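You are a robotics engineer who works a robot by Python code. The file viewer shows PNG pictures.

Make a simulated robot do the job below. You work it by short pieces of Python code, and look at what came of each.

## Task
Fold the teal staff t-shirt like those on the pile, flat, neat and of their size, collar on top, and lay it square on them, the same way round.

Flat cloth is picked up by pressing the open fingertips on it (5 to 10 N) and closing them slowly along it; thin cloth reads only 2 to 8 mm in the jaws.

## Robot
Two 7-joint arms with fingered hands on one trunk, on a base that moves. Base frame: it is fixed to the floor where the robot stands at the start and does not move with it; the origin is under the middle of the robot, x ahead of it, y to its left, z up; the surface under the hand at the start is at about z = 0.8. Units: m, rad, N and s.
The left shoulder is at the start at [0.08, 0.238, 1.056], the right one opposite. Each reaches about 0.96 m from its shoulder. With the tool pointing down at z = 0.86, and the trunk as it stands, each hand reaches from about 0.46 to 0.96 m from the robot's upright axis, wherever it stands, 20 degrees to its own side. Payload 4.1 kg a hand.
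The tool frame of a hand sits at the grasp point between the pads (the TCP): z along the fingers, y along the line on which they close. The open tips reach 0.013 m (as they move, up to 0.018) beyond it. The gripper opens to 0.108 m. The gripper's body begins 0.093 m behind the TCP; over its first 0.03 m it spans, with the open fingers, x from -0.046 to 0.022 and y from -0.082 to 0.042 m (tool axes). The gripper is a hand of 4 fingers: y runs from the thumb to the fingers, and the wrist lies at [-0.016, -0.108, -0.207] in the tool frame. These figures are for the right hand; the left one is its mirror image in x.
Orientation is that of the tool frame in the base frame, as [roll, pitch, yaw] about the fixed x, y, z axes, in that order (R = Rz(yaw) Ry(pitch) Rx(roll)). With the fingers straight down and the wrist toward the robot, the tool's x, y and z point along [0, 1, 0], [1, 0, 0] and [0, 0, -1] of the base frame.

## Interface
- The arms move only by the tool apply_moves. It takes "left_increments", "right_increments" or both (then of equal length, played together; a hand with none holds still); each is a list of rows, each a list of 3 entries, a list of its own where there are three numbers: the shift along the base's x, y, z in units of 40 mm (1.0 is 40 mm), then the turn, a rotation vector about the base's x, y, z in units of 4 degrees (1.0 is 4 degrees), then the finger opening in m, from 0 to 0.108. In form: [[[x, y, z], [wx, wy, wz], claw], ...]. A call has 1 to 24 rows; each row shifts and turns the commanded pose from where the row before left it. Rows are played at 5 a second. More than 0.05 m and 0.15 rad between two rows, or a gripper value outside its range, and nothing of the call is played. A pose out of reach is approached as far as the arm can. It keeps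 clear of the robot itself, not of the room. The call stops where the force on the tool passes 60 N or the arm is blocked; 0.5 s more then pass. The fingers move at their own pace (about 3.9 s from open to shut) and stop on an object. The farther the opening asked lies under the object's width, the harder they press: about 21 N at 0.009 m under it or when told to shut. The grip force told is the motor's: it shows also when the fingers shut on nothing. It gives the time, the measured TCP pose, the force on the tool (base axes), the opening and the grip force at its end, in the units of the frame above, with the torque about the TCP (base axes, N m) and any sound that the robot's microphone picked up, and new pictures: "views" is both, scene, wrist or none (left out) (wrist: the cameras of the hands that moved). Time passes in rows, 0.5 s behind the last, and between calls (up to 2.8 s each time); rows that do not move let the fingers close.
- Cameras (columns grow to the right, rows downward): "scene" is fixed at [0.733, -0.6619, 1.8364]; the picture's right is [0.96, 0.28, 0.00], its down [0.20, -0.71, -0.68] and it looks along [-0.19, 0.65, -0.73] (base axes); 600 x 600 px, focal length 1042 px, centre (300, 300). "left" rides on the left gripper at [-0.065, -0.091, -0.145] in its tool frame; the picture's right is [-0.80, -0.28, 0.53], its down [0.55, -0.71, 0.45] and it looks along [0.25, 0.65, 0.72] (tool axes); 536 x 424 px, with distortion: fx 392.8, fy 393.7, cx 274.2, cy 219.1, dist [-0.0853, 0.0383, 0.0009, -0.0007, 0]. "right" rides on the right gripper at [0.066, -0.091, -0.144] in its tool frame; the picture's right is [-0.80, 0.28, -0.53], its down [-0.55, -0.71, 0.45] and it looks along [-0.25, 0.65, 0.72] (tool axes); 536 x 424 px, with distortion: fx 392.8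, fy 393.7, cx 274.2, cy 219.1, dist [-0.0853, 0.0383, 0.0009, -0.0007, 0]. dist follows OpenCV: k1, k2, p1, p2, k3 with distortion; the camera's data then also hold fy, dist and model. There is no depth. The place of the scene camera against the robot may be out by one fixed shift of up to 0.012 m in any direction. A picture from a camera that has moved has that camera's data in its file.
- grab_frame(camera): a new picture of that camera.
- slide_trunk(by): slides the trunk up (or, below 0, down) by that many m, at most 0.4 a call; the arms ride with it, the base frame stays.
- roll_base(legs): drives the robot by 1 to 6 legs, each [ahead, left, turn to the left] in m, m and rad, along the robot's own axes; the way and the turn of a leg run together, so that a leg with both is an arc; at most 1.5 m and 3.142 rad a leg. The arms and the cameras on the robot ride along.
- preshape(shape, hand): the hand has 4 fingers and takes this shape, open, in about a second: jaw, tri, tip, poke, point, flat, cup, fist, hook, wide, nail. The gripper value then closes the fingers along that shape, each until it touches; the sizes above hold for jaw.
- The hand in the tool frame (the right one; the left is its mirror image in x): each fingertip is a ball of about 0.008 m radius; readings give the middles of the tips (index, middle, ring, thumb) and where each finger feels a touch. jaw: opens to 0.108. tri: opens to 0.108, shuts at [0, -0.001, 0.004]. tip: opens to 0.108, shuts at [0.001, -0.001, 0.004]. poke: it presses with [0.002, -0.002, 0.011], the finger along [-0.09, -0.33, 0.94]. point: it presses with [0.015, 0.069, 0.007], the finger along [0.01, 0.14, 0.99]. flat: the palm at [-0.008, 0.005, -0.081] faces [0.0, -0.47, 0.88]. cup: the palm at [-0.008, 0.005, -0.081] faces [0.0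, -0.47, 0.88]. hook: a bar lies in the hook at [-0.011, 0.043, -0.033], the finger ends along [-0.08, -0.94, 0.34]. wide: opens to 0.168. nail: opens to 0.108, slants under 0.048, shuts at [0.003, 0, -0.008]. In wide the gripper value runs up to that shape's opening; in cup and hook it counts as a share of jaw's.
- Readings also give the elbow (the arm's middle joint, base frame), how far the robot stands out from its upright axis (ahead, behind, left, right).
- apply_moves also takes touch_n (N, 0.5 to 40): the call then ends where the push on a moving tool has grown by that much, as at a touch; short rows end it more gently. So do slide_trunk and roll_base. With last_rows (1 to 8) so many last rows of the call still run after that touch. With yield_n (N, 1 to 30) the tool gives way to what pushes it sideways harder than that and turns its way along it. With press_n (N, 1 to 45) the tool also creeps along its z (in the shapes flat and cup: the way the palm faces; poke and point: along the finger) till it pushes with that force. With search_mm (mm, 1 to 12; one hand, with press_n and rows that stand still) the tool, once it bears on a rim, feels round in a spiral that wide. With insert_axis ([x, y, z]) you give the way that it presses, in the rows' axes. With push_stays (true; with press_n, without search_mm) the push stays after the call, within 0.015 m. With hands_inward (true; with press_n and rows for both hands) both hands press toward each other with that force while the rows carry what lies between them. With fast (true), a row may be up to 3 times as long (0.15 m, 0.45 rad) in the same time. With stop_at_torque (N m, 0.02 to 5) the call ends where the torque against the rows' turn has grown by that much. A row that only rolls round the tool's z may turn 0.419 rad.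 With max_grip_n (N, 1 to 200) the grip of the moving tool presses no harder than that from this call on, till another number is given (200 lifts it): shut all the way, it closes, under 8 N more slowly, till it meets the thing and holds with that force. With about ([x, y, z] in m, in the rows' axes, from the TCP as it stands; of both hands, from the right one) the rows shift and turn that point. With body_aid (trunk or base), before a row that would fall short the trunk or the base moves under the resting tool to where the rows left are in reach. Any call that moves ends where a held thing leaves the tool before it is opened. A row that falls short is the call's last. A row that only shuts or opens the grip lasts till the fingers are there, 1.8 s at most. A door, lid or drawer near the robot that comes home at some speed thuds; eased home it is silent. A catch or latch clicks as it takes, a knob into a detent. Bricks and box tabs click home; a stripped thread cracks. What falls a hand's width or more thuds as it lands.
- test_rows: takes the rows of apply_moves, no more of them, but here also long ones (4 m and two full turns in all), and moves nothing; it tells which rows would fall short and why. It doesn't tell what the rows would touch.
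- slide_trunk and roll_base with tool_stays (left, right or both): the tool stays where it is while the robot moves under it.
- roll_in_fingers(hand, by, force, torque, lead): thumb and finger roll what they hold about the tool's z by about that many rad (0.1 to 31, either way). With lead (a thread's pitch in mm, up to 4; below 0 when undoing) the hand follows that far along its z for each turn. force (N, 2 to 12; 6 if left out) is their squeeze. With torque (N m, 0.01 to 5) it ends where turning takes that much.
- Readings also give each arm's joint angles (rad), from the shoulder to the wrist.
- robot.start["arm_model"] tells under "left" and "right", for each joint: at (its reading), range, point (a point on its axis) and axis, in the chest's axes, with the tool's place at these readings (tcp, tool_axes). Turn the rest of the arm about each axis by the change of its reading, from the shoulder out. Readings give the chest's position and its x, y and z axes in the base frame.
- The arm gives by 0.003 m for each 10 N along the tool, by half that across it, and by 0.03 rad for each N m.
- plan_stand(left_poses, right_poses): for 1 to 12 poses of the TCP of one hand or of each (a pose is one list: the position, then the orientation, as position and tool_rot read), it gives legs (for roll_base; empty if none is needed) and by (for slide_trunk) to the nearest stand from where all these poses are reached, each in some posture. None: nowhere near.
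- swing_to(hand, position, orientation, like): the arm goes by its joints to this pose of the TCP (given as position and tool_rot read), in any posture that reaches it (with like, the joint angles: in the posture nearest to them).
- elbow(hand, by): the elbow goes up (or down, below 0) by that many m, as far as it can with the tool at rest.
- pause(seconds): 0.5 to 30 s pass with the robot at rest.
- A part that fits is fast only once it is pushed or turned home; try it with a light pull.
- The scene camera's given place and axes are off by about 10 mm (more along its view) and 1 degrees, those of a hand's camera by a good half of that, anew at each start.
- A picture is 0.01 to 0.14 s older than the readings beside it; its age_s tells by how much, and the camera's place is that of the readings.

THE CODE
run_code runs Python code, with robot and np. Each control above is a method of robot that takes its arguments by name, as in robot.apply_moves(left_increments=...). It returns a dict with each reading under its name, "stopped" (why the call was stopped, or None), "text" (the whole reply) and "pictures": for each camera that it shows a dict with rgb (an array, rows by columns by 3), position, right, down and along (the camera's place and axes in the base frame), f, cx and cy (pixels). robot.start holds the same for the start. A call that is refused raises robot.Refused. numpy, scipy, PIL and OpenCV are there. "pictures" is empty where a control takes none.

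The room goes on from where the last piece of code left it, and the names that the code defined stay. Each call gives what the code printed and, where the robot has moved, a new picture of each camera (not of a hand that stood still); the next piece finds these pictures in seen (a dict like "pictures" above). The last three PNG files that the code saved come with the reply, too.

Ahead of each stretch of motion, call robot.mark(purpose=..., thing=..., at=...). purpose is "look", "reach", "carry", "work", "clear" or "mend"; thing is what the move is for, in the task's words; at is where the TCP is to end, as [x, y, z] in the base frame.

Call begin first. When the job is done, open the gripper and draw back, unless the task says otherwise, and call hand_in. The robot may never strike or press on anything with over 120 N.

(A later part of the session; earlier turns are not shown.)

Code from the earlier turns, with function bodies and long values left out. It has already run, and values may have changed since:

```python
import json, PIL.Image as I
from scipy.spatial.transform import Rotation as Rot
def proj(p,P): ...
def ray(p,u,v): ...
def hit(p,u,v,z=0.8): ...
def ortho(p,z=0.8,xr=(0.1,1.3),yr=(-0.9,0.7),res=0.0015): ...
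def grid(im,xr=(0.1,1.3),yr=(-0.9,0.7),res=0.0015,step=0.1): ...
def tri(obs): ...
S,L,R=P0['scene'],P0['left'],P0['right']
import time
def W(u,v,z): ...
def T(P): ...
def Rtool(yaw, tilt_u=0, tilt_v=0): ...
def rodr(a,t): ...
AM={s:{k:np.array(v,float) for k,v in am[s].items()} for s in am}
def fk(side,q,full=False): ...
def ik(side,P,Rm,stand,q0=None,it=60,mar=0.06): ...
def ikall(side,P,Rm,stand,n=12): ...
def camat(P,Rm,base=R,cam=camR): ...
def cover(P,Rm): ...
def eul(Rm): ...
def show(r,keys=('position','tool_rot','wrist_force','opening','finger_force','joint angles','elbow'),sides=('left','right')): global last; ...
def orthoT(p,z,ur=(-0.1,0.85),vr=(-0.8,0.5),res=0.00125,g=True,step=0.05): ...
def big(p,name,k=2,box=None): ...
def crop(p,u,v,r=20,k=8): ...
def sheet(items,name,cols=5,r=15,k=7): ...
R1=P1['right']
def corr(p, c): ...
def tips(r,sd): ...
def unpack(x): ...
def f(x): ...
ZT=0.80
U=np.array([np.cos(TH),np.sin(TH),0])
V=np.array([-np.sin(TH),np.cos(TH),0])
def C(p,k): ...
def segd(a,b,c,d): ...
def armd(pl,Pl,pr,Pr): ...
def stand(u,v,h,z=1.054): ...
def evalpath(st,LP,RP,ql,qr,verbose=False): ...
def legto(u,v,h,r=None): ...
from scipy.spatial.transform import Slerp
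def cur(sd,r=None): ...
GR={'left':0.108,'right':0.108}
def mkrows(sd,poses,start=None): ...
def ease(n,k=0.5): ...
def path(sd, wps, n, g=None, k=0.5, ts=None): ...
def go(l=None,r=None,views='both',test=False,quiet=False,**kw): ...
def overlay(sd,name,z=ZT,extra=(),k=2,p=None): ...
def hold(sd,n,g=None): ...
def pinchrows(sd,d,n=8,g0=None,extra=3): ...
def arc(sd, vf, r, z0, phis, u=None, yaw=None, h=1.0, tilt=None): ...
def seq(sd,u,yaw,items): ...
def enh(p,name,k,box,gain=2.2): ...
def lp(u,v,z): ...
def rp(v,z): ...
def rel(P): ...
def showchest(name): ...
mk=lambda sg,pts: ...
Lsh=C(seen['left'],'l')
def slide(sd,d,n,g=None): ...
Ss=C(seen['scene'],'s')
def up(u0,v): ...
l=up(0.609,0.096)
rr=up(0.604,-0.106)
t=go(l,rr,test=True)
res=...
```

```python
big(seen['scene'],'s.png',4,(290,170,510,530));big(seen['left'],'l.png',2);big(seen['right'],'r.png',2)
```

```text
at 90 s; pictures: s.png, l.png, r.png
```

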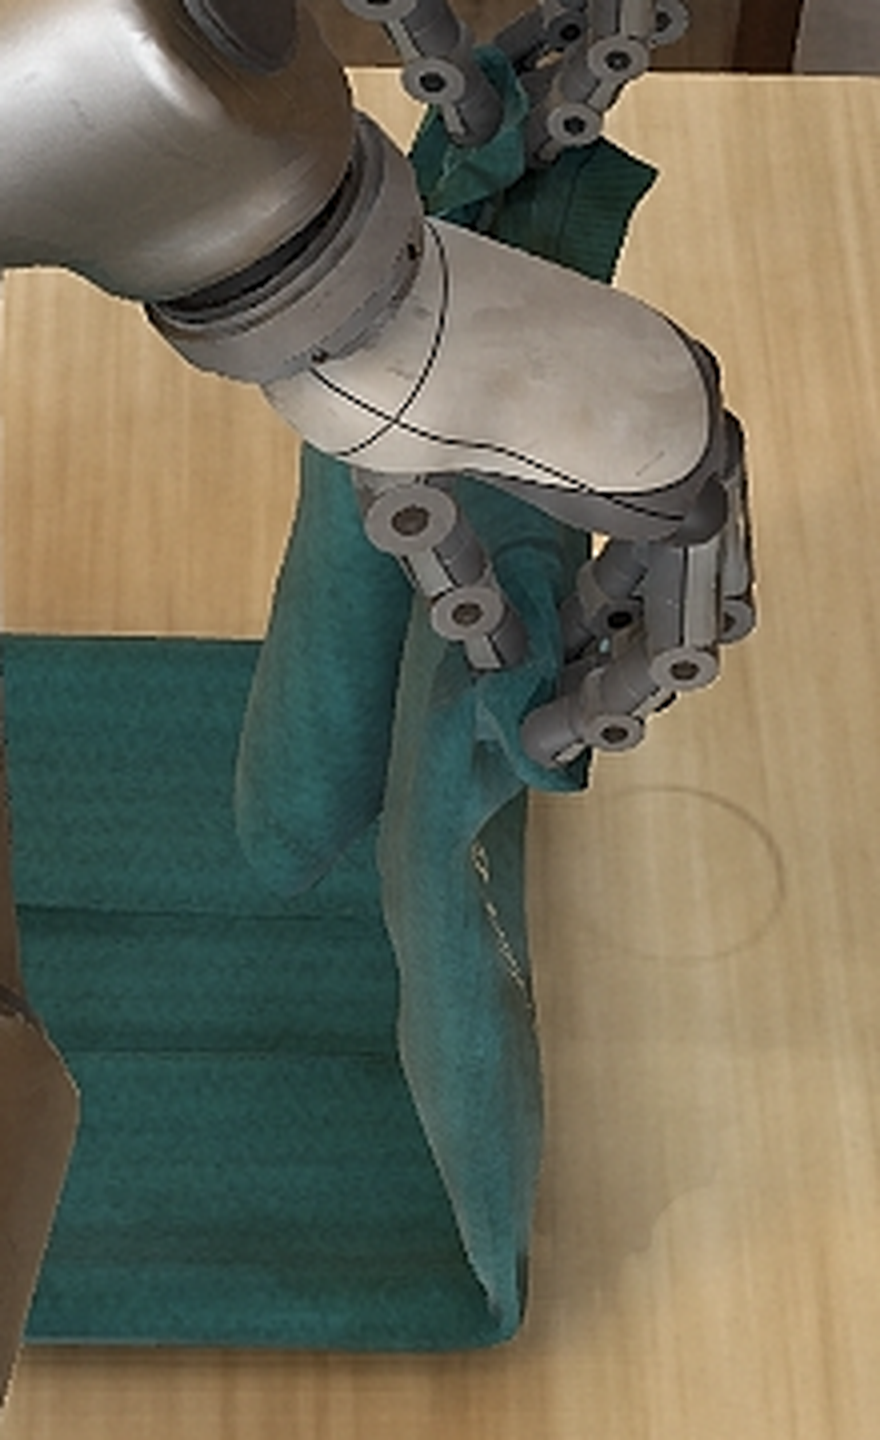

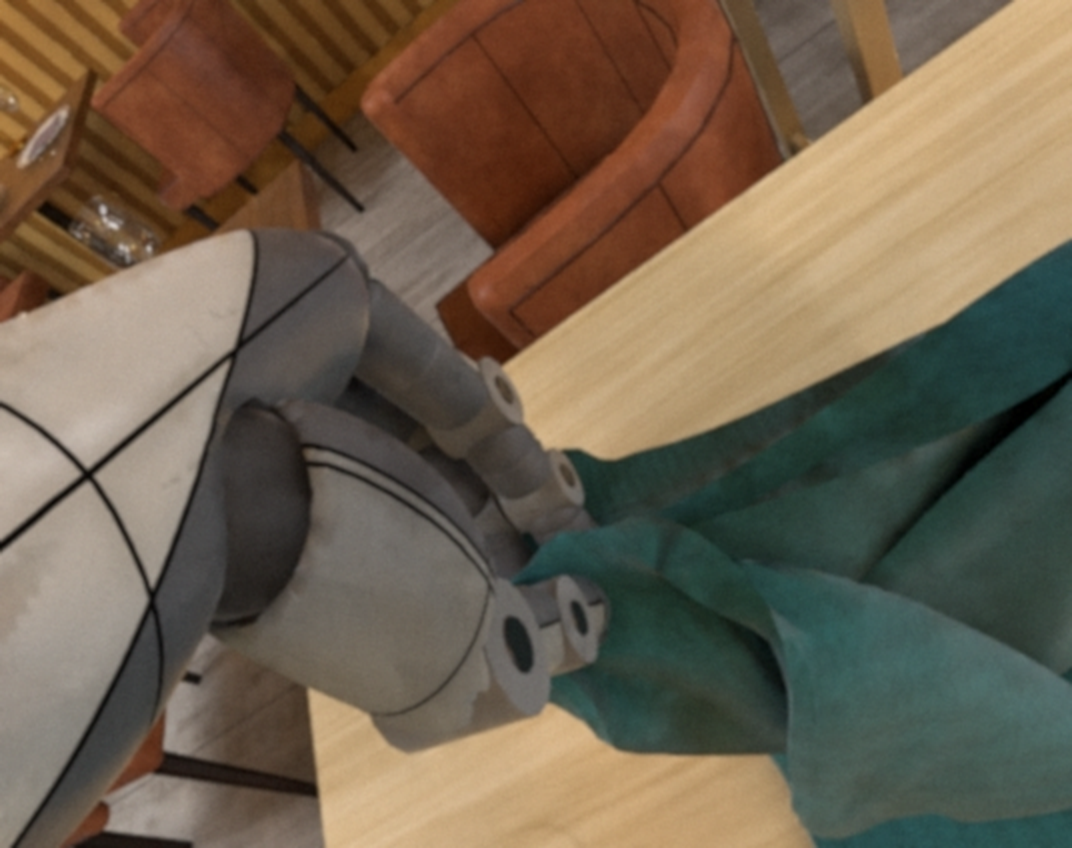

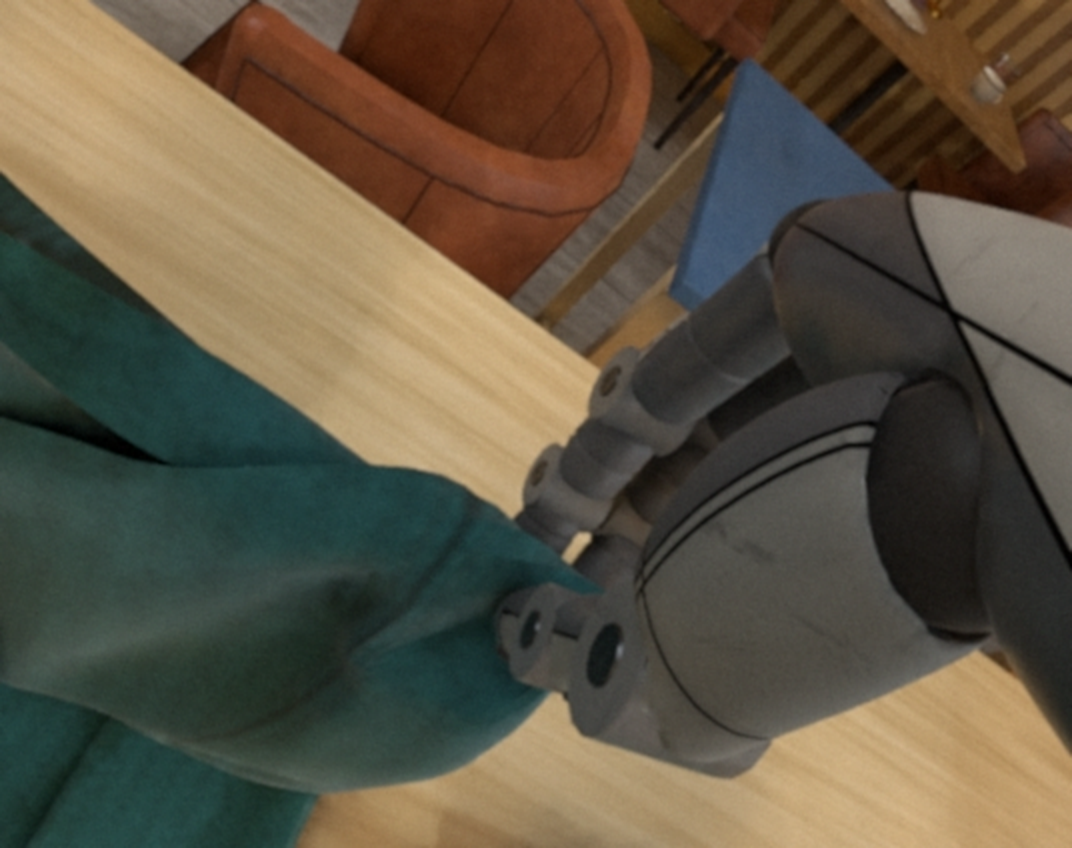

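```python
leg=legto(-0.47,-0.01,0);print(leg)
r=robot.roll_base(legs=[leg],tool_stays='both');full=dict(last);full.update(r);show(full);print(r['robot x, y, heading'],T([*r['robot x, y, heading'][:2],0]))
def down(sd,v,u1=0.085,z1=0.845):
    u0,_,z0=T(cur(sd)[0])
    return [(W(u0+(u1-u0)*s,v,z0+(z1-z0)*s+0.025*np.sin(np.pi*s)),Rtool(0),0.0) for s in ease(20,0.7)]
if r['stopped'] is None:
    l=down('left',0.097,0.087);rr=down('right',-0.107,0.083)
    t=go(l,rr,test=True)
    if 'every row is in reach' in t['text']:
        res=go(l,rr)
        orthoT(C(res['pictures']['scene'],'s'),ZT+0.02,(-0.08,0.48),(-0.3,0.26),0.0006).save('sc.png')
```

```text
[-0.22184042315192504, -0.003828207486988338, 0.017716373921751266]
stopped: None clock 97.3
left uvz [0.3342 0.0968 1.0694] {'position': [0.5929, 0.2332, 1.0694], 'tool_rot': [-3.135, 0.002, 1.812], 'wrist_force': [-1.1, -1.1, -0.3], 'opening': 0.0102, 'finger_force': 21.1, 'joint angles': [1.482, 0.66, -0.984, 1.408, 1.004, -1.496, 0.986], 'elbow': [0.201, 0.383, 1.16]}
right uvz [ 0.3342 -0.1059  1.0702] {'position': [0.64, 0.0361, 1.0702], 'tool_rot': [-3.136, 0.003, 1.808], 'wrist_force': [0.1, 2.0, 0.5], 'opening': 0.0081, 'finger_force': 20.8, 'joint angles': [1.545, 0.686, -1.1, 1.415, 1.073, -1.433, 1.035], 'elbow': [0.361, -0.286, 1.183]}
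[-0.1662, -0.0581, 0.236] [-0.47179658 -0.00997154  0.        ]
every row is in reach
left fingertips at the last pose, as now bent (base frame): [[0.367, 0.171, 0.841], [0.363, 0.188, 0.841], [0.354, 0.205, 0.845], [0.349, 0.173, 0.845]]
right fingertips at the last pose, as now bent (base frame): [[0.407, -0.013, 0.841], [0.411, -0.03, 0.84], [0.408, -0.048, 0.845], [0.391, -0.023, 0.844]]
stopped: None clock 102.3
left uvz [0.0866 0.0963 0.8449] {'position': [0.3522, 0.1751, 0.8449], 'tool_rot': [3.14, 0.0, 1.801], 'wrist_force': [-0.8, -0.5, -0.4], 'opening': 0.0102, 'finger_force': 20.9, 'joint angles': [0.949, 0.824, -1.173, 2.318, 0.531, -1.658, 1.543], 'elbow': [0.094, 0.469, 0.998]}
right uvz [ 0.0826 -0.1069  0.8448] {'position': [0.3955, -0.0234, 0.8448], 'tool_rot': [3.138, 0.002, 1.808], 'wrist_force': [-2.3, 2.4, -1.4], 'opening': 0.0075, 'finger_force': 21.3, 'joint angles': [1.056, 0.85, -1.302, 2.33, 0.557, -1.618, 1.658], 'elbow': [0.321, -0.404, 1.031]}
at 102 s; pictures: scene, right, left, sc.png
```

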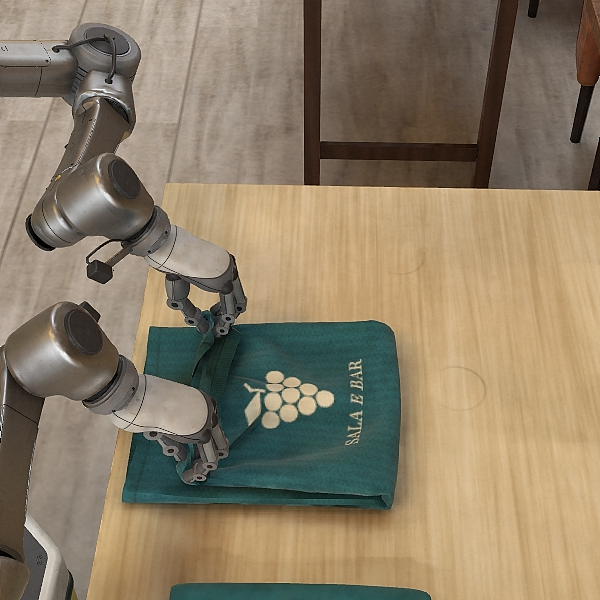

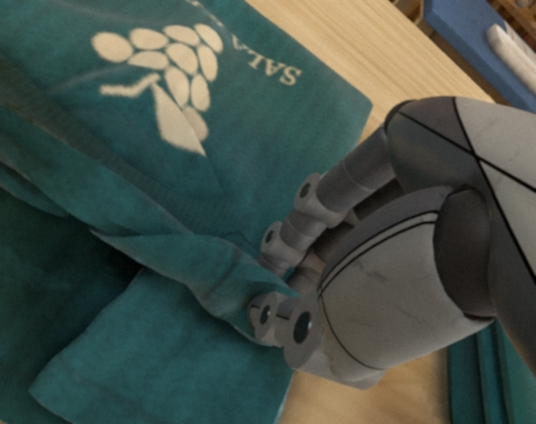

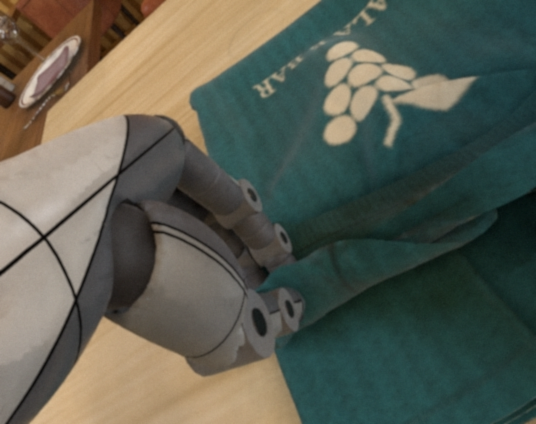

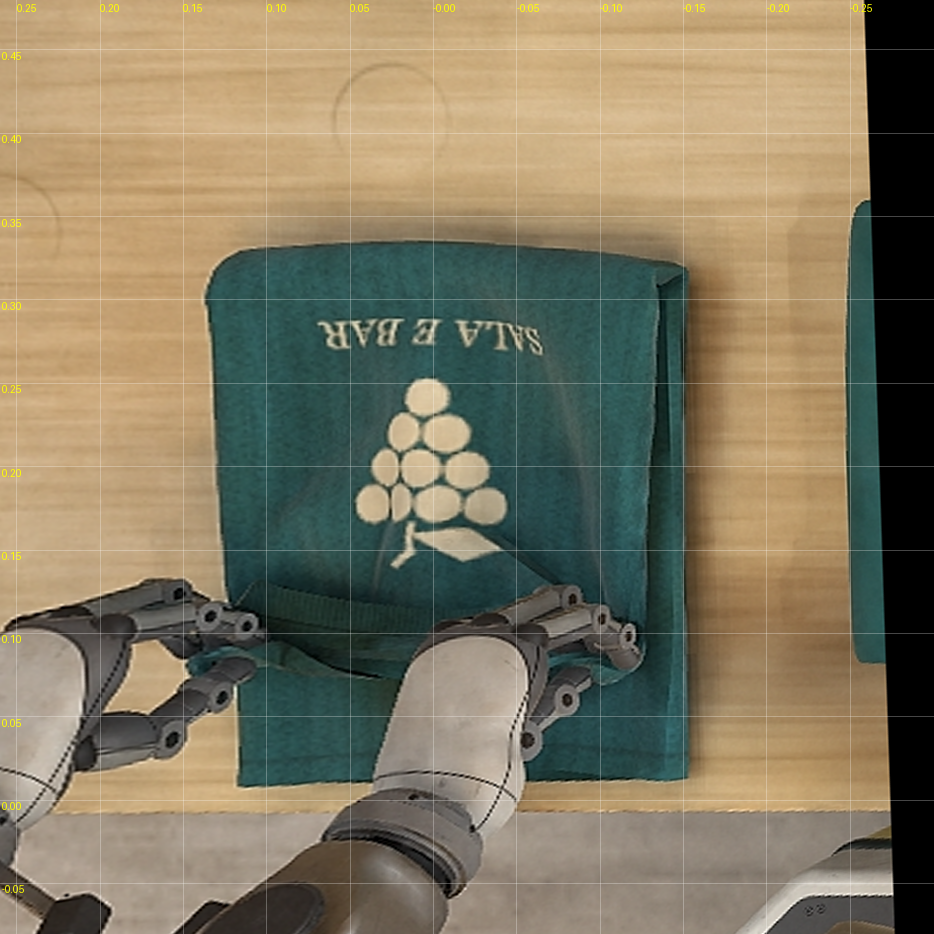

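```python
print(last['clock'],np.round(T(last['left_position']),4),np.round(T(last['right_position']),4),GR)
robot.mark(purpose='clear',thing='the shoulders of the t-shirt',at=W(0.15,0.08,0.88).tolist())
def sq(items): return [(W(u,v,z),Rtool(0),g) for u,v,z,g in items]
base=[(0.083,0.0,.839,0),(0.081,0.001,.835,0.014),(0.079,0.001,.835,0.02),(0.076,0.001,.835,0.026),(0.073,0.001,.836,0.032),(0.07,0.001,.842,0.038),(0.069,0.001,.855,0.04),(0.073,0,.87,0.04),(0.088,-0.004,.882,0.036),(0.112,-0.01,.887,0.03),(0.138,-0.016,.886,0.024),(0.155,-0.02,.882,0.019),(0.162,-0.022,.88,0.014)]
l=sq([(u,0.097+dv,z,g) for u,dv,z,g in base]);rr=sq([(u,-0.107-dv,z,g) for u,dv,z,g in base])
res=go(l,rr)
big(res['pictures']['scene'],'s.png',3,(100,290,430,530))
orthoT(C(res['pictures']['scene'],'s'),ZT+0.03,(-0.08,0.48),(-0.3,0.26),0.0006).save('sc.png')
```

```text
102.3 [0.0866 0.0963 0.8449] [ 0.0826 -0.1069  0.8448] {'left': 0.0, 'right': 0.0}
stopped: None clock 106.3
left uvz [0.162  0.076  0.8802] {'position': [0.4302, 0.1729, 0.8802], 'tool_rot': [-3.142, 0.0, 1.81], 'wrist_force': [-2.7, 0.2, -1.4], 'opening': 0.0156, 'finger_force': 0.1, 'joint angles': [1.07, 0.75, -1.107, 2.094, 0.651, -1.604, 1.438], 'elbow': [0.135, 0.444, 1.024]}
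right uvz [ 0.1631 -0.0853  0.8803] {'position': [0.4688, 0.0163, 0.8803], 'tool_rot': [-3.14, 0.002, 1.805], 'wrist_force': [-0.9, -1.2, 0.6], 'opening': 0.0126, 'finger_force': 0.1, 'joint angles': [1.178, 0.784, -1.237, 2.091, 0.7, -1.534, 1.538], 'elbow': [0.342, -0.3649, 1.061]}
at 106 s; pictures: scene, right, left, s.png, sc.png
```

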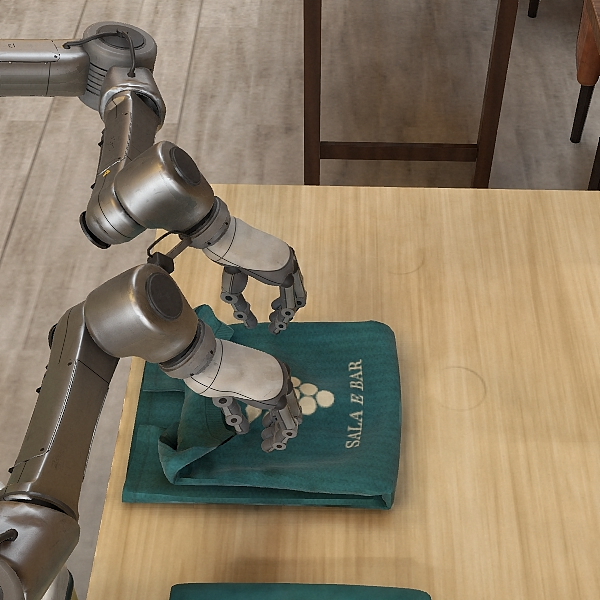

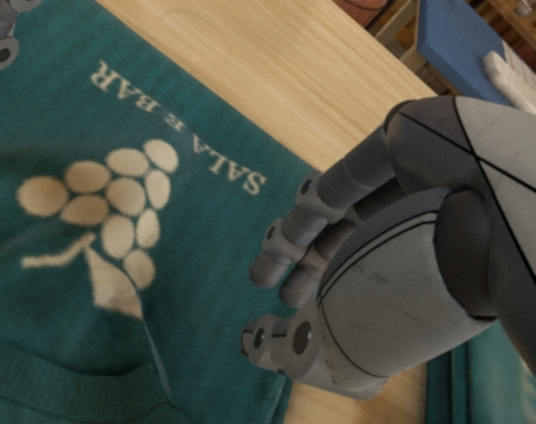

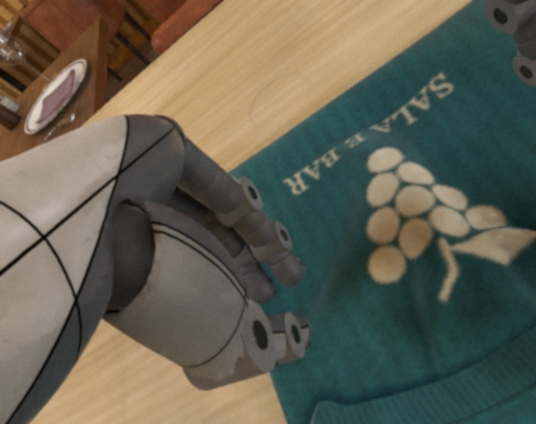

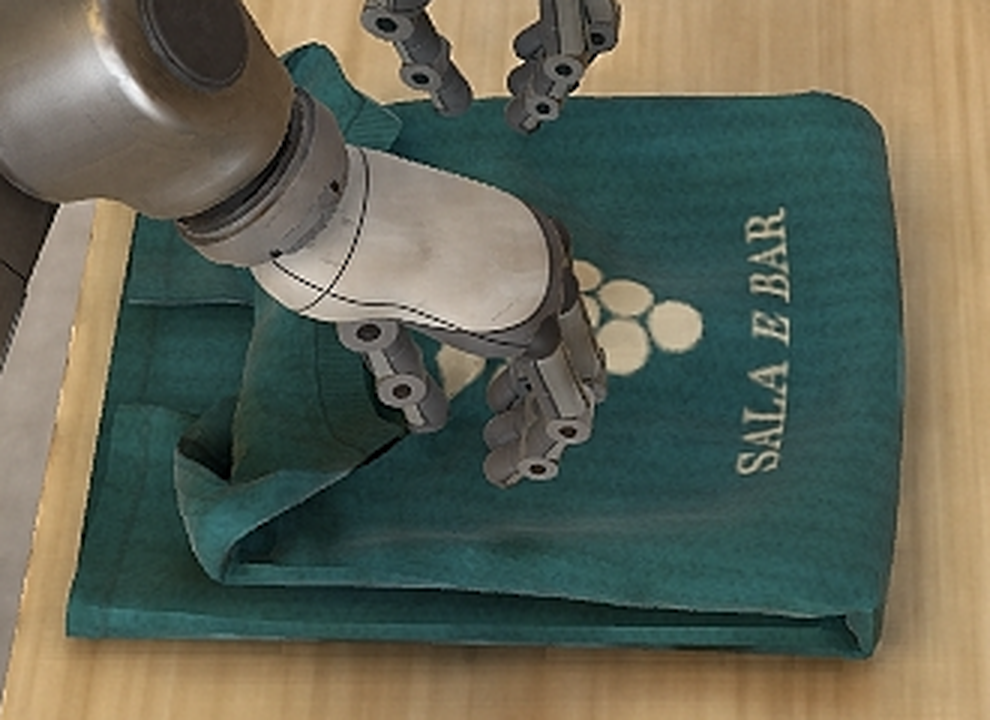

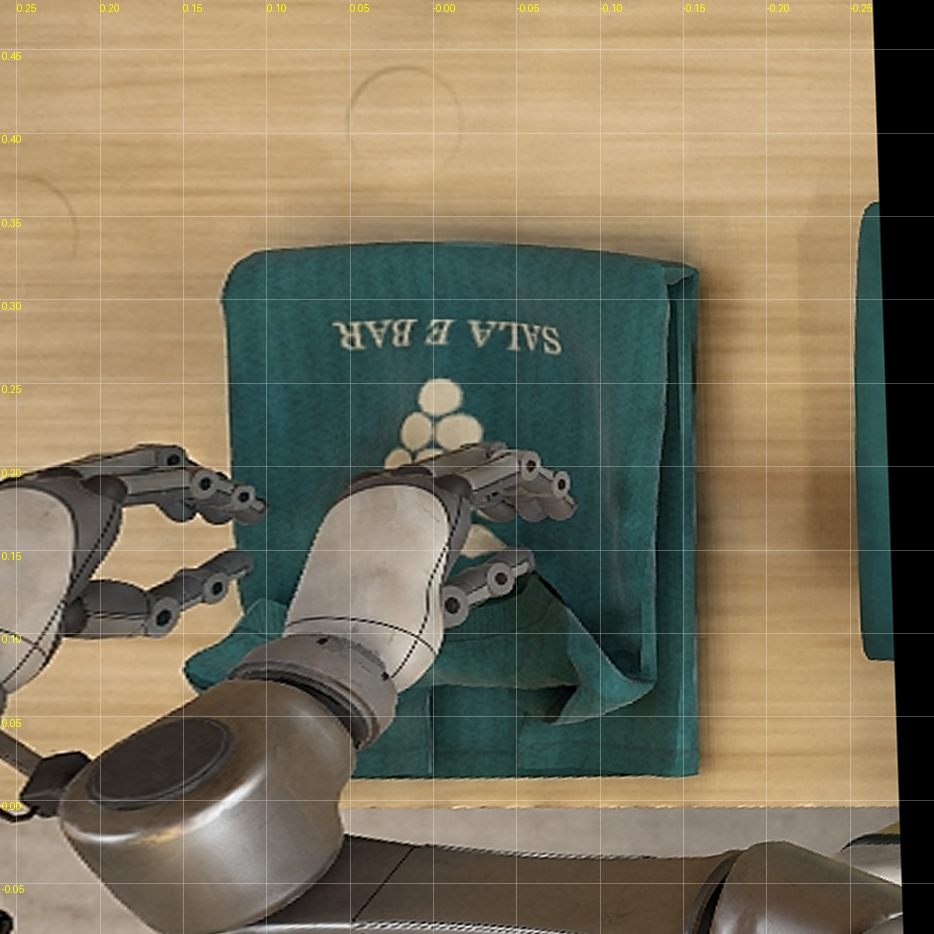

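```python
Ss=C(seen['scene'],'s');Ls=C(seen['left'],'l');Rs=C(seen['right'],'r')
enh(Ls,'l.png',4,(270,220,536,424),2.0);enh(Rs,'r.png',4,(0,220,266,424),2.0)
for n_,a,b in(('tip grape',(385,161),(160,156)),('grape L',(387,265),(42,196)),('grape R',(487,217),(139,268)),('stem',(444,299),(25,262)),('R',(297,185),(100,74)),('S',(440,88),(254,183))):
    X,e=tri([(Ls,*a),(Rs,*b)]);print(n_,np.round(T(X),4),e)
X,e=tri([(Ls,317,404),(Ss,233,329)]);print('neck L',np.round(T(X),4),e)
X,e=tri([(Rs,150,364),(Ss,240,433)]);print('neck R',np.round(T(X),4),e)
for z_ in(0.825,0.84): print(z_,'lip mid',np.round(T(hit(Ls,470,368,z_)),3),np.round(T(hit(Rs,40,360,z_)),3))
```

```text
tip grape [ 0.2387 -0.0026  0.8319] [array([-0. , -0.1]), array([-0., -0.])]
grape L [0.1731 0.0293 0.8355] [array([0.6, 0.7]), array([ 0.6, -0.9])]
grape R [ 0.174  -0.0289  0.8215] [array([0.6, 0.7]), array([ 0.5, -0.8])]
stem [0.1394 0.0136 0.8417] [array([0.8, 1. ]), array([ 0.7, -1.2])]
R [0.2566 0.0537 0.8418] [array([-0.3, -0.6]), array([-0.5,  0.5])]
S [ 0.2908 -0.0681  0.806 ] [array([-0.6, -1.3]), array([-0.9,  0.9])]
neck L [0.1226 0.0892 0.849 ] [array([-0.5, -0.3]), array([-0.2,  0.2])]
neck R [ 0.1371 -0.0563  0.8222] [array([  1.4, -10.6]), array([-3.8,  1.7])]
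0.825 lip mid [0.112 0.021 0.825] [ 0.111 -0.014  0.825]
0.84 lip mid [0.109 0.02  0.84 ] [ 0.109 -0.015  0.84 ]
at 106 s; pictures: l.png, r.png
```

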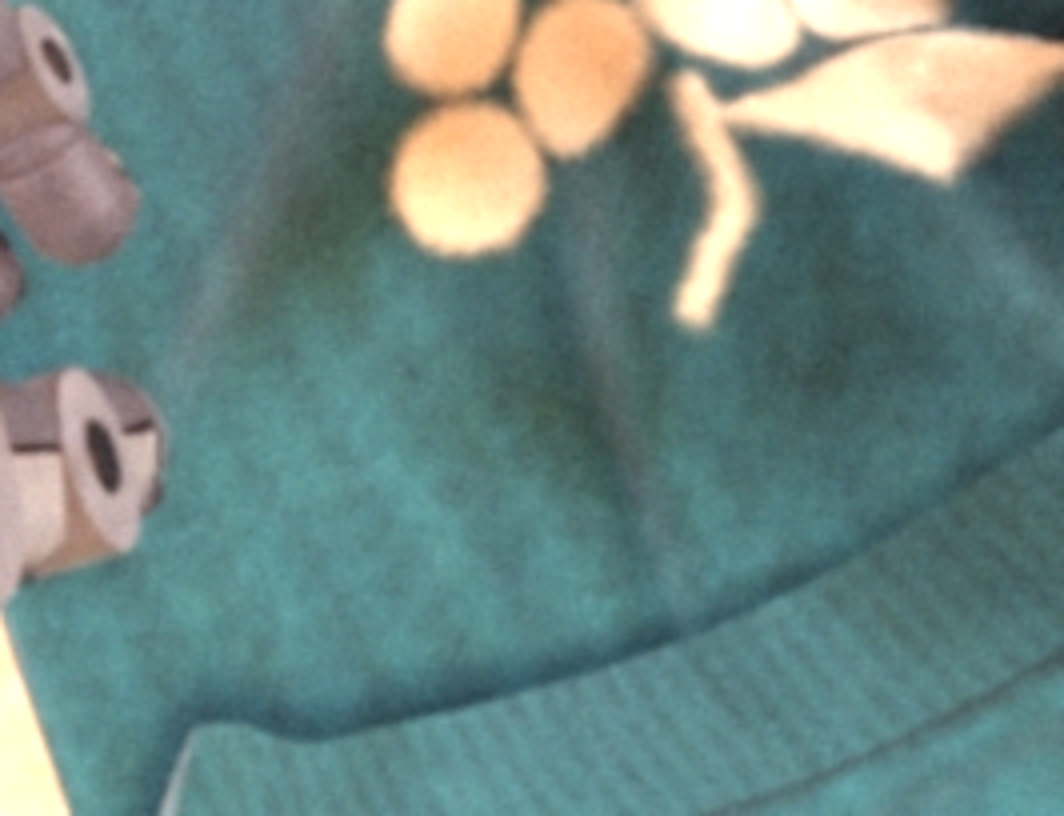

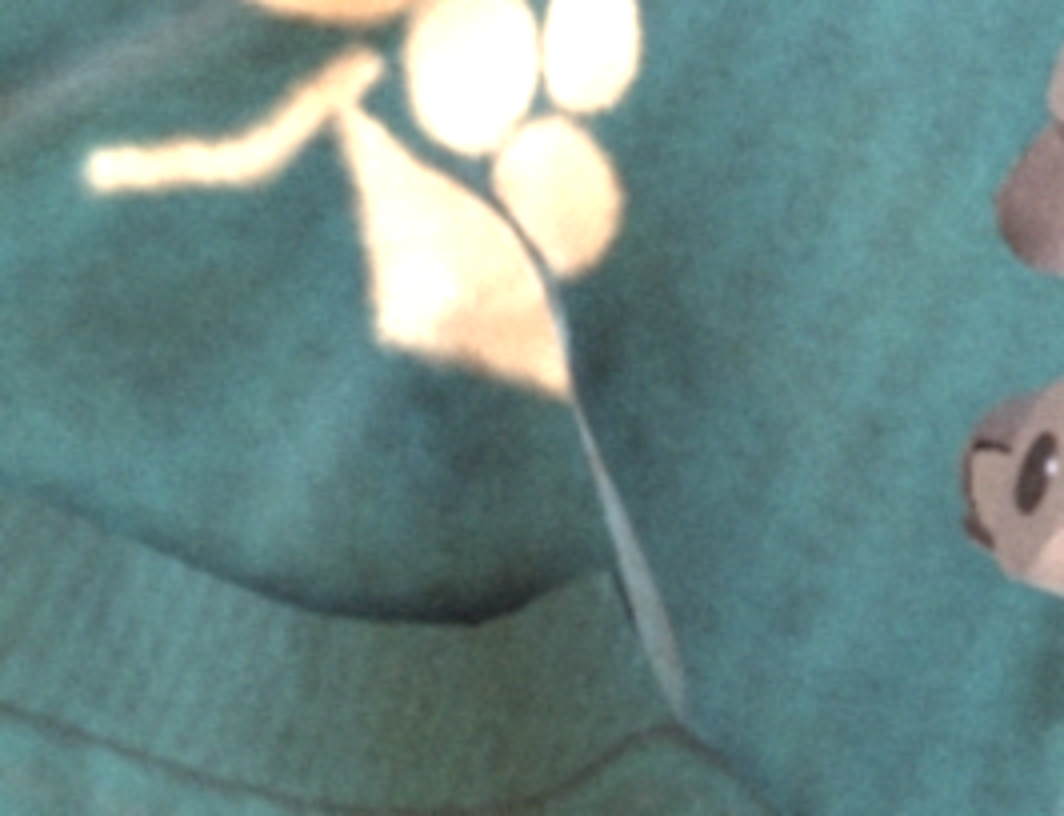

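```python
robot.mark(purpose='work',thing='turn the collar of the t-shirt out flat',at=W(-0.01,0.085,0.86).tolist())
def pp(u,v,z,t=0): return (W(u,v,z),Rtool(0,0,t))
l0=path('left',[pp(0.16,0.078,0.84)],4,0.014);r0=path('right',[pp(0.165,-0.072,0.834)],4,0.014)
lw=[pp(0.125,0.08,0.838),pp(0.095,0.082,0.848),pp(0.06,0.084,0.854,5),pp(0.02,0.086,0.842,14),pp(-0.012,0.088,0.838,20),pp(-0.022,0.09,0.865,20)]
rw=[pp(0.125,-0.074,0.833),pp(0.095,-0.078,0.844),pp(0.06,-0.083,0.852,5),pp(0.02,-0.088,0.841,14),pp(-0.012,-0.092,0.837,20),pp(-0.022,-0.095,0.865,20)]
t=go(l0[-1:]+[(a,b,.014) for a,b in lw],r0[-1:]+[(a,b,.014) for a,b in rw],test=True)
if 'every row is in reach' in t['text']:
    go(l0,r0,views='none',quiet=True)
    res=go(path('left',lw,22,0.014,k=0.3),path('right',rw,22,0.014,k=0.3))
    big(res['pictures']['scene'],'s.png',3,(100,290,430,530))
```

```text
every row is in reach
left fingertips at the last pose, as now bent (base frame): [[0.262, 0.138, 0.856], [0.258, 0.156, 0.856], [0.257, 0.174, 0.859], [0.233, 0.14, 0.868]]
right fingertips at the last pose, as now bent (base frame): [[0.3, -0.026, 0.856], [0.305, -0.043, 0.855], [0.312, -0.06, 0.859], [0.276, -0.04, 0.867]]
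stopped None
stopped: None clock 112.6
left uvz [-0.0227  0.0902  0.8653] {'position': [0.2473, 0.1438, 0.8653], 'tool_rot': [-2.787, -0.025, 1.811], 'wrist_force': [-2.0, -0.1, 0.0], 'opening': 0.0153, 'finger_force': 0.2, 'joint angles': [1.087, 0.857, -1.141, 2.492, 1.073, -1.777, 1.751], 'elbow': [0.115, 0.471, 1.047]}
right uvz [-0.0211 -0.0954  0.8647] {'position': [0.292, -0.0364, 0.8647], 'tool_rot': [-2.798, 0.021, 1.798], 'wrist_force': [-0.8, 0.7, 0.6], 'opening': 0.0144, 'finger_force': 0.3, 'joint angles': [1.129, 0.831, -1.189, 2.48, 1.066, -1.761, 1.794], 'elbow': [0.333, -0.388, 1.055]}
at 113 s; pictures: scene, right, left, s.png
```

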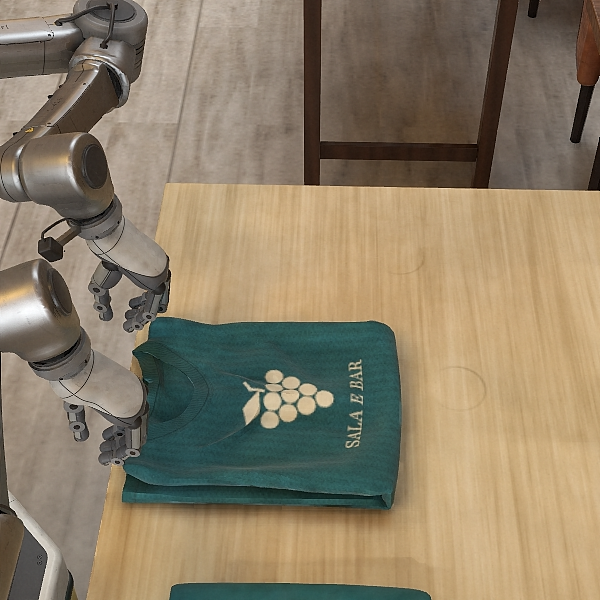

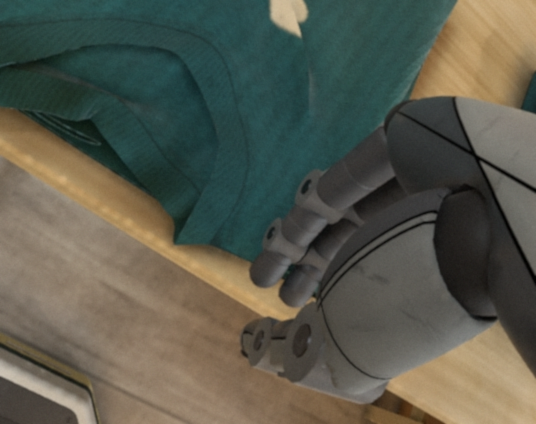

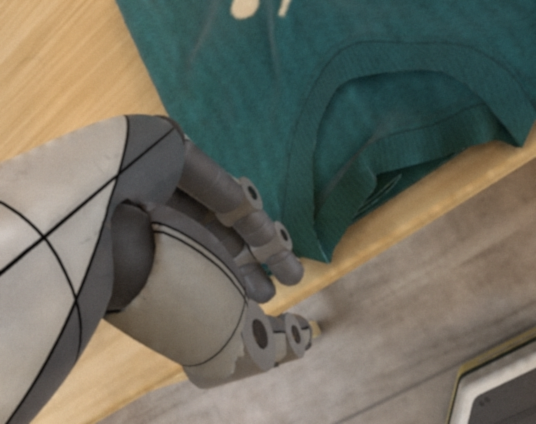

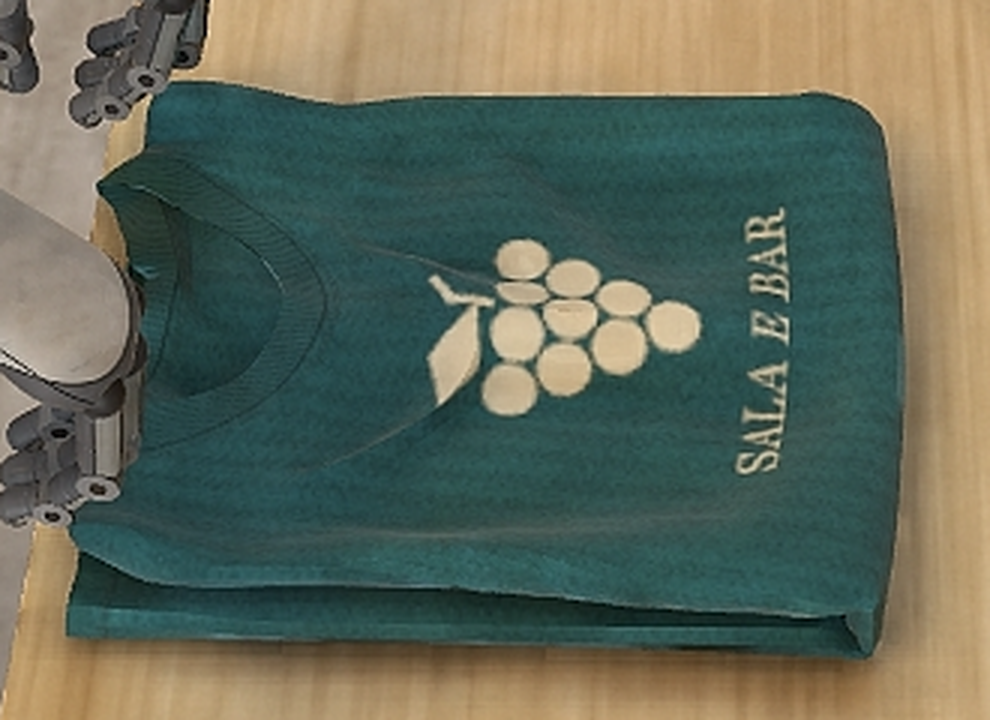

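```python
Ss=C(seen['scene'],'s');Ls=C(seen['left'],'l');Rs=C(seen['right'],'r')
for n_,obs_ in(('neck L',[(Ls,329,261),(Ss,132,352)]),('neck R',[(Ls,521,146),(Rs,175,244)]),('stem',[(Ls,282,15),(Ss,244,383)]),('leaf tip',[(Rs,300,36),(Ss,246,425)])):
    X,e=tri(obs_);print(n_,np.round(T(X),4),e)
for n_,px,z_ in(('hem R corner',(122.5,501.5),0.805),('shoulder R',(124,466),0.83),('shoulder L',(151,318),0.83),('nose R',(388,509),.81),('nose mid',(401,420),.82),('nose L',(392,328),.825),('top R edge',(250,486),.82),('top R near',(160,485),.82)): print(n_,np.round(T(hit(Ss,*px,z_)),3))
orthoT(Ss,0.82,(-0.06,0.38),(-0.2,0.2),0.0005).save('sc.png')
a=np.array(orthoT(Ls,0.815,(-0.06,0.16),(-0.2,0.2),0.0004));b=np.array(orthoT(Rs,0.815,(-0.06,0.16),(-0.2,0.2),0.0004))
I.fromarray(np.vstack([a,b])).save('lr.png')
```

```text
neck L [-0.0085  0.0711  0.8202] [array([-0.9, -0.4]), array([-0.3,  0.3])]
neck R [-0.0082 -0.0503  0.8005] [array([0.2, 0.2]), array([ 0.2, -0.2])]
stem [0.1413 0.0138 0.8327] [array([-1.3, -0.2]), array([-0.4,  0.6])]
leaf tip [ 0.1485 -0.0436  0.8257] [array([0.1, 0.9]), array([ 0.3, -0.4])]
hem R corner [ 0.011 -0.143  0.805]
shoulder R [ 0.011 -0.111  0.83 ]
shoulder L [0.011 0.123 0.83 ]
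nose R [ 0.318 -0.146  0.81 ]
nose mid [ 0.336 -0.027  0.82 ]
nose L [0.328 0.119 0.825]
top R edge [ 0.159 -0.127  0.82 ]
top R near [ 0.054 -0.129  0.82 ]
at 113 s; pictures: sc.png, lr.png
```

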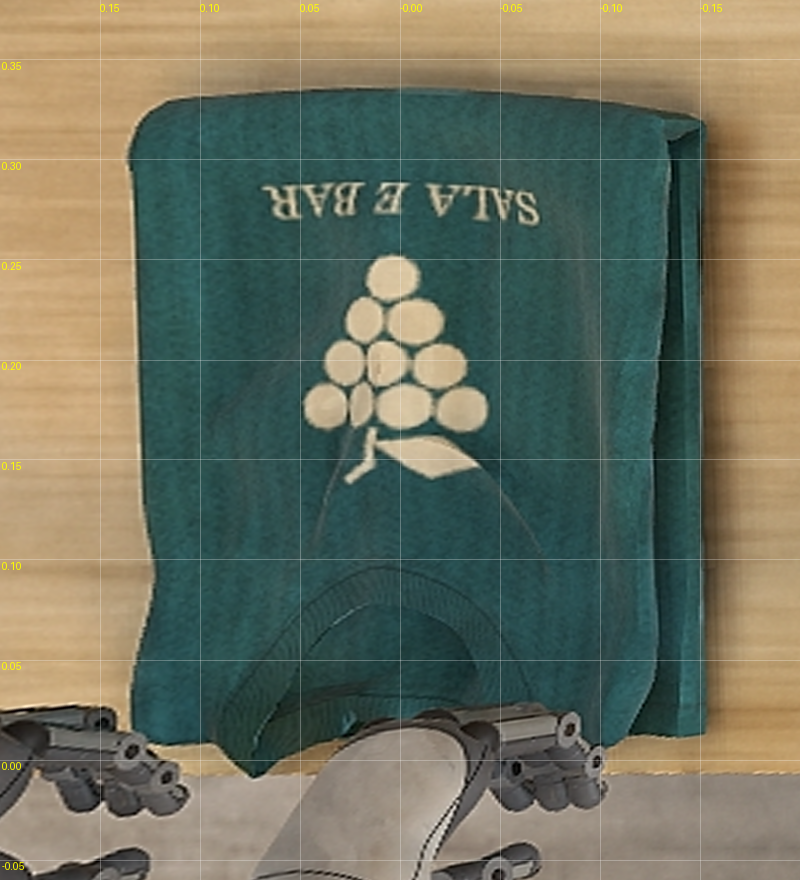

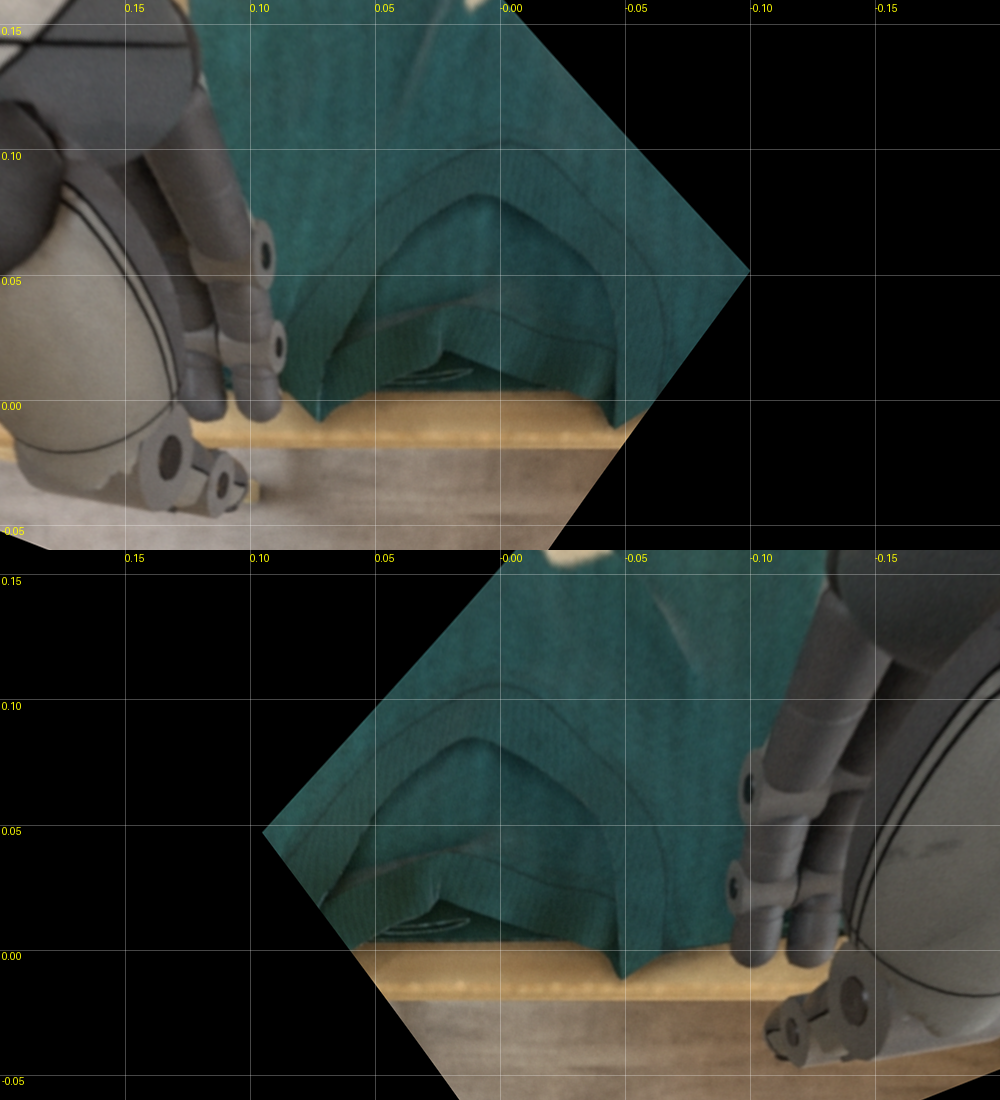

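```python
ql0=np.array(last['left_joint angles']);qr0=np.array(last['right_joint angles'])
def margin(sd,q):
    lo,hi=AM[sd]['range'].T;return np.minimum(q-lo,hi-q).min()
def ikc(sd,P,Rm,st,q,n=4):
    # stay off the limits where the spare joint allows
    lo,hi=AM[sd]['range'].T;mid=(lo+hi)/2
    for k in range(n):
        q,e,pts=ik(sd,P,Rm,st,q,it=30,mar=0.03)
        if k<n-1: x=(q-mid)/((hi-lo)/2);q=q-0.15*x**7
    return q,e,pts
def interp(A,B,n):
    s=np.linspace(0,1,n+1)[1:];rr=Slerp([0,1],Rot.from_matrix([A[1],B[1]]))(s).as_matrix()
    return [(A[0]+(B[0]-A[0])*t,r) for t,r in zip(s,rr)]
def run(stages,ql,qr,verbose=False):
    we=0;mm=9;dm=9;ev=9;ez=9
    for st,Lp,Rp in stages:
        ql,el,pl=ikc('left',*Lp,st,ql);qr,er,pr=ikc('right',*Rp,st,qr)
        we=max(we,el,er);mm=min(mm,margin('left',ql),margin('right',qr));dm=min(dm,armd(pl,Lp[0],pr,Rp[0]));ev=min(ev,T(pr[3])[1]);ez=min(ez,pl[3][2],pr[3][2])
        if verbose: print(np.round(ql,2),round(el,3),np.round(T(pl[3]),2),'|',np.round(qr,2),round(er,3),np.round(T(pr[3]),2))
    return [round(float(a),3) for a in(we,mm,dm,ev,ez)]
def pair(c,rot,z,yl,yr,hw=0.112):
    d=np.array([-np.sin(np.radians(rot)),np.cos(np.radians(rot))])*hw
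    return (W(c[0]+d[0],c[1]+d[1],z),Rtool(yl+rot)),(W(c[0]-d[0],c[1]-d[1],z),Rtool(yr+rot))
def plan(s0,s1,zc,yl,yr):
    S_=[]
    for a in(0.33,0.66,1): S_.append((stand(*s0,zc),*pair((0.04,-0.01),0,0.82,yl*a,yr*a)))
    S_.append((stand(*s0,zc),*pair((0.2,-0.01),0,1.0,yl,yr)));S_.append((stand(*s0,zc),*pair((0.3,-0.01),0,1.19,yl,yr)))
    for a in(0.25,0.5,0.75,1):
        s=np.array(s0)+(np.array(s1)-s0)*a;S_.append((stand(*s,zc),*pair((0.3-0.075*a,-0.01-0.25*a),90*a,1.19,yl,yr)))
    for v,z in((-0.41,1.03),(-0.555,0.87),(-0.65,0.87)): S_.append((stand(*s1,zc),*pair((0.225,v),90,z,yl,yr)))
    return S_
t0=time.time()
for nm_,yl,yr,s0 in(('T3',0,0,(-0.47,-0.01,0)),('T4',-180,0,(-0.40,0,-15))):
    out=[]
    for zc in(1.27,1.37):
      for u in(-0.28,-0.36):
        for v in(-0.4,-0.55,-0.68):
          for h in(15,35,55):
            out.append((run(plan(s0,(u,v,h),zc,yl,yr),ql0,qr0),zc,u,v,h))
    out.sort(key=lambda o:(o[0][0]>0.002,-o[0][1] if o[0][0]<=0.002 else o[0][0]))
    print(nm_);[print('  ',o) for o in out[:8]]
print(time.time()-t0)
```

```text
T3
   ([0.0, 0.035, 0.218, -1.017, 1.072], 1.27, -0.36, -0.68, 35)
   ([0.009, 0.03, 0.224, -1.01, 1.126], 1.37, -0.28, -0.68, 35)
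   ([0.017, 0.03, 0.224, -0.985, 1.126], 1.37, -0.36, -0.68, 35)
   ([0.031, 0.03, 0.157, -0.96, 1.072], 1.27, -0.36, -0.55, 15)
   ([0.044, 0.03, 0.209, -1.043, 1.072], 1.27, -0.28, -0.68, 35)
   ([0.049, 0.03, 0.177, -0.926, 1.126], 1.37, -0.36, -0.55, 15)
   ([0.056, 0.03, 0.123, -0.77, 1.126], 1.37, -0.36, -0.68, 15)
   ([0.059, 0.03, 0.222, -0.976, 1.072], 1.27, -0.28, -0.68, 55)
T4
   ([0.0, 0.117, 0.224, -0.976, 1.113], 1.37, -0.28, -0.55, 15)
   ([0.0, 0.117, 0.224, -0.941, 1.113], 1.37, -0.28, -0.55, 35)
   ([0.0, 0.117, 0.224, -1.02, 1.113], 1.37, -0.28, -0.68, 15)
   ([0.0, 0.117, 0.224, -1.012, 1.113], 1.37, -0.28, -0.68, 35)
   ([0.0, 0.117, 0.224, -0.926, 1.113], 1.37, -0.36, -0.55, 15)
   ([0.0, 0.117, 0.224, -0.987, 1.113], 1.37, -0.36, -0.68, 35)
   ([0.0, 0.103, 0.224, -0.889, 1.113], 1.37, -0.28, -0.4, 15)
   ([0.0, 0.103, 0.224, -0.975, 1.113], 1.37, -0.28, -0.68, 55)
6.004763603210449
at 113 s; pictures: none, as the robot has not moved
```

```python
for zc in(1.30,1.35,1.40):
  for s1 in((-0.30,-0.42,20),(-0.32,-0.48,25),(-0.30,-0.35,10)):
    print(zc,s1,run(plan((-0.472,-0.01,0),s1,zc,-180,0),ql0,qr0))
run(plan((-0.472,-0.01,0),(-0.31,-0.45,22),1.35,-180,0),ql0,qr0,True)
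r0_=C(R,'r');r1_=C(R1,'r')
print('table right edge',np.round(T(hit(r0_,466,360,0.8)),2),np.round(T(hit(r0_,474,420,0.8)),2),np.round(T(hit(r1_,474,360,0.8)),2),np.round(T(hit(r1_,440,420,0.8)),2))
big(R1,'a.png',3,(336,250,536,424));big(Lsh,'b.png',2)
```

```text
1.3 (-0.3, -0.42, 20) [0.077, 0.03, 0.224, -0.911, 1.095]
1.3 (-0.32, -0.48, 25) [0.077, 0.03, 0.224, -0.937, 1.095]
1.3 (-0.3, -0.35, 10) [0.077, 0.03, 0.224, -0.861, 1.095]
1.35 (-0.3, -0.42, 20) [0.139, 0.03, 0.216, -0.897, 1.122]
1.35 (-0.32, -0.48, 25) [0.139, 0.03, 0.216, -0.923, 1.122]
1.35 (-0.3, -0.35, 10) [0.139, 0.03, 0.216, -0.845, 1.122]
1.4 (-0.3, -0.42, 20) [0.07, 0.03, 0.223, -0.879, 1.149]
1.4 (-0.32, -0.48, 25) [0.07, 0.03, 0.223, -0.905, 1.149]
1.4 (-0.3, -0.35, 10) [0.07, 0.03, 0.223, -0.824, 1.149]
[ 0.77  0.86 -1.56  1.85  0.49 -0.49  0.58] 0.0 [-0.15  0.47  1.18] | [ 0.69  0.71 -1.56  1.9   0.03 -1.25  1.74] 0.0 [-0.16 -0.45  1.12]
[ 1.41  0.56 -2.48  1.41  0.24  0.56  0.6 ] 0.0 [-0.02  0.32  1.31] | [ 0.69  0.71 -1.55  1.9   0.03 -1.26  1.74] 0.0 [-0.16 -0.45  1.12]
[ 1.39  0.32 -2.42  0.99 -0.45  1.16  0.34] 0.0 [-0.01  0.24  1.28] | [ 0.68  0.71 -1.55  1.9   0.03 -1.26  1.73] 0.0 [-0.16 -0.45  1.12]
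[ 1.42  0.17 -2.54  0.13 -0.25  1.9   0.13] 0.006 [-0.01  0.18  1.27] | [ 1.06  0.77 -1.36  1.85  0.55 -1.25  1.48] 0.0 [-0.07 -0.43  1.24]
[ 1.71  0.29 -2.54  0.27 -0.14  1.98  0.13] 0.139 [-0.    0.18  1.37] | [ 1.4   0.76 -1.23  1.6   0.96 -1.3   1.2 ] 0.0 [-0.03 -0.4   1.36]
[ 1.72  0.33 -2.38  0.36 -0.16  1.97  0.51] 0.0 [0.02 0.13 1.41] | [ 1.35  0.88 -1.2   1.71  1.07 -1.15  0.91] 0.0 [ 0.03 -0.51  1.36]
[ 1.86  0.66 -2.13  1.18 -0.27  1.42  0.98] 0.0 [-0.01  0.16  1.5 ] | [ 1.34  0.94 -1.18  1.76  1.24 -1.03  0.59] 0.0 [ 0.09 -0.59  1.37]
[ 1.91  0.82 -2.09  1.61 -0.3   1.02  1.33] 0.0 [-0.05  0.12  1.53] | [ 1.35  0.94 -1.16  1.77  1.44 -0.98  0.26] 0.0 [ 0.17 -0.65  1.37]
[ 1.98  0.91 -2.11  1.92 -0.34  0.65  1.65] 0.0 [-0.09  0.05  1.55] | [ 1.37  0.88 -1.13  1.75  1.63 -1.01 -0.06] 0.0 [ 0.24 -0.69  1.37]
[ 1.78  0.44 -2.12  1.81 -0.36  0.24  1.74] 0.0 [ 0.03 -0.06  1.44] | [ 1.02  1.13 -1.18  1.9   1.56 -0.78 -0.29] 0.0 [ 0.19 -0.82  1.31]
[ 1.52 -0.05 -2.18  1.35 -0.31  0.15  1.74] 0.0 [ 0.06 -0.2   1.29] | [ 0.71  1.18 -1.18  1.7   1.77 -0.61 -0.83] 0.0 [ 0.14 -0.87  1.25]
[ 1.56 -0.28 -2.19  1.12 -0.23  0.21  1.82] 0.0 [ 0.05 -0.29  1.28] | [ 0.59  1.3  -1.07  1.63  2.   -0.69 -1.14] 0.0 [ 0.11 -0.91  1.27]
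table right edge [ 0.47 -0.94  0.8 ] [ 0.38 -0.93  0.8 ] [ 0.71 -0.93  0.8 ] [ 0.51 -0.95  0.8 ]
at 113 s; pictures: a.png, b.png
```

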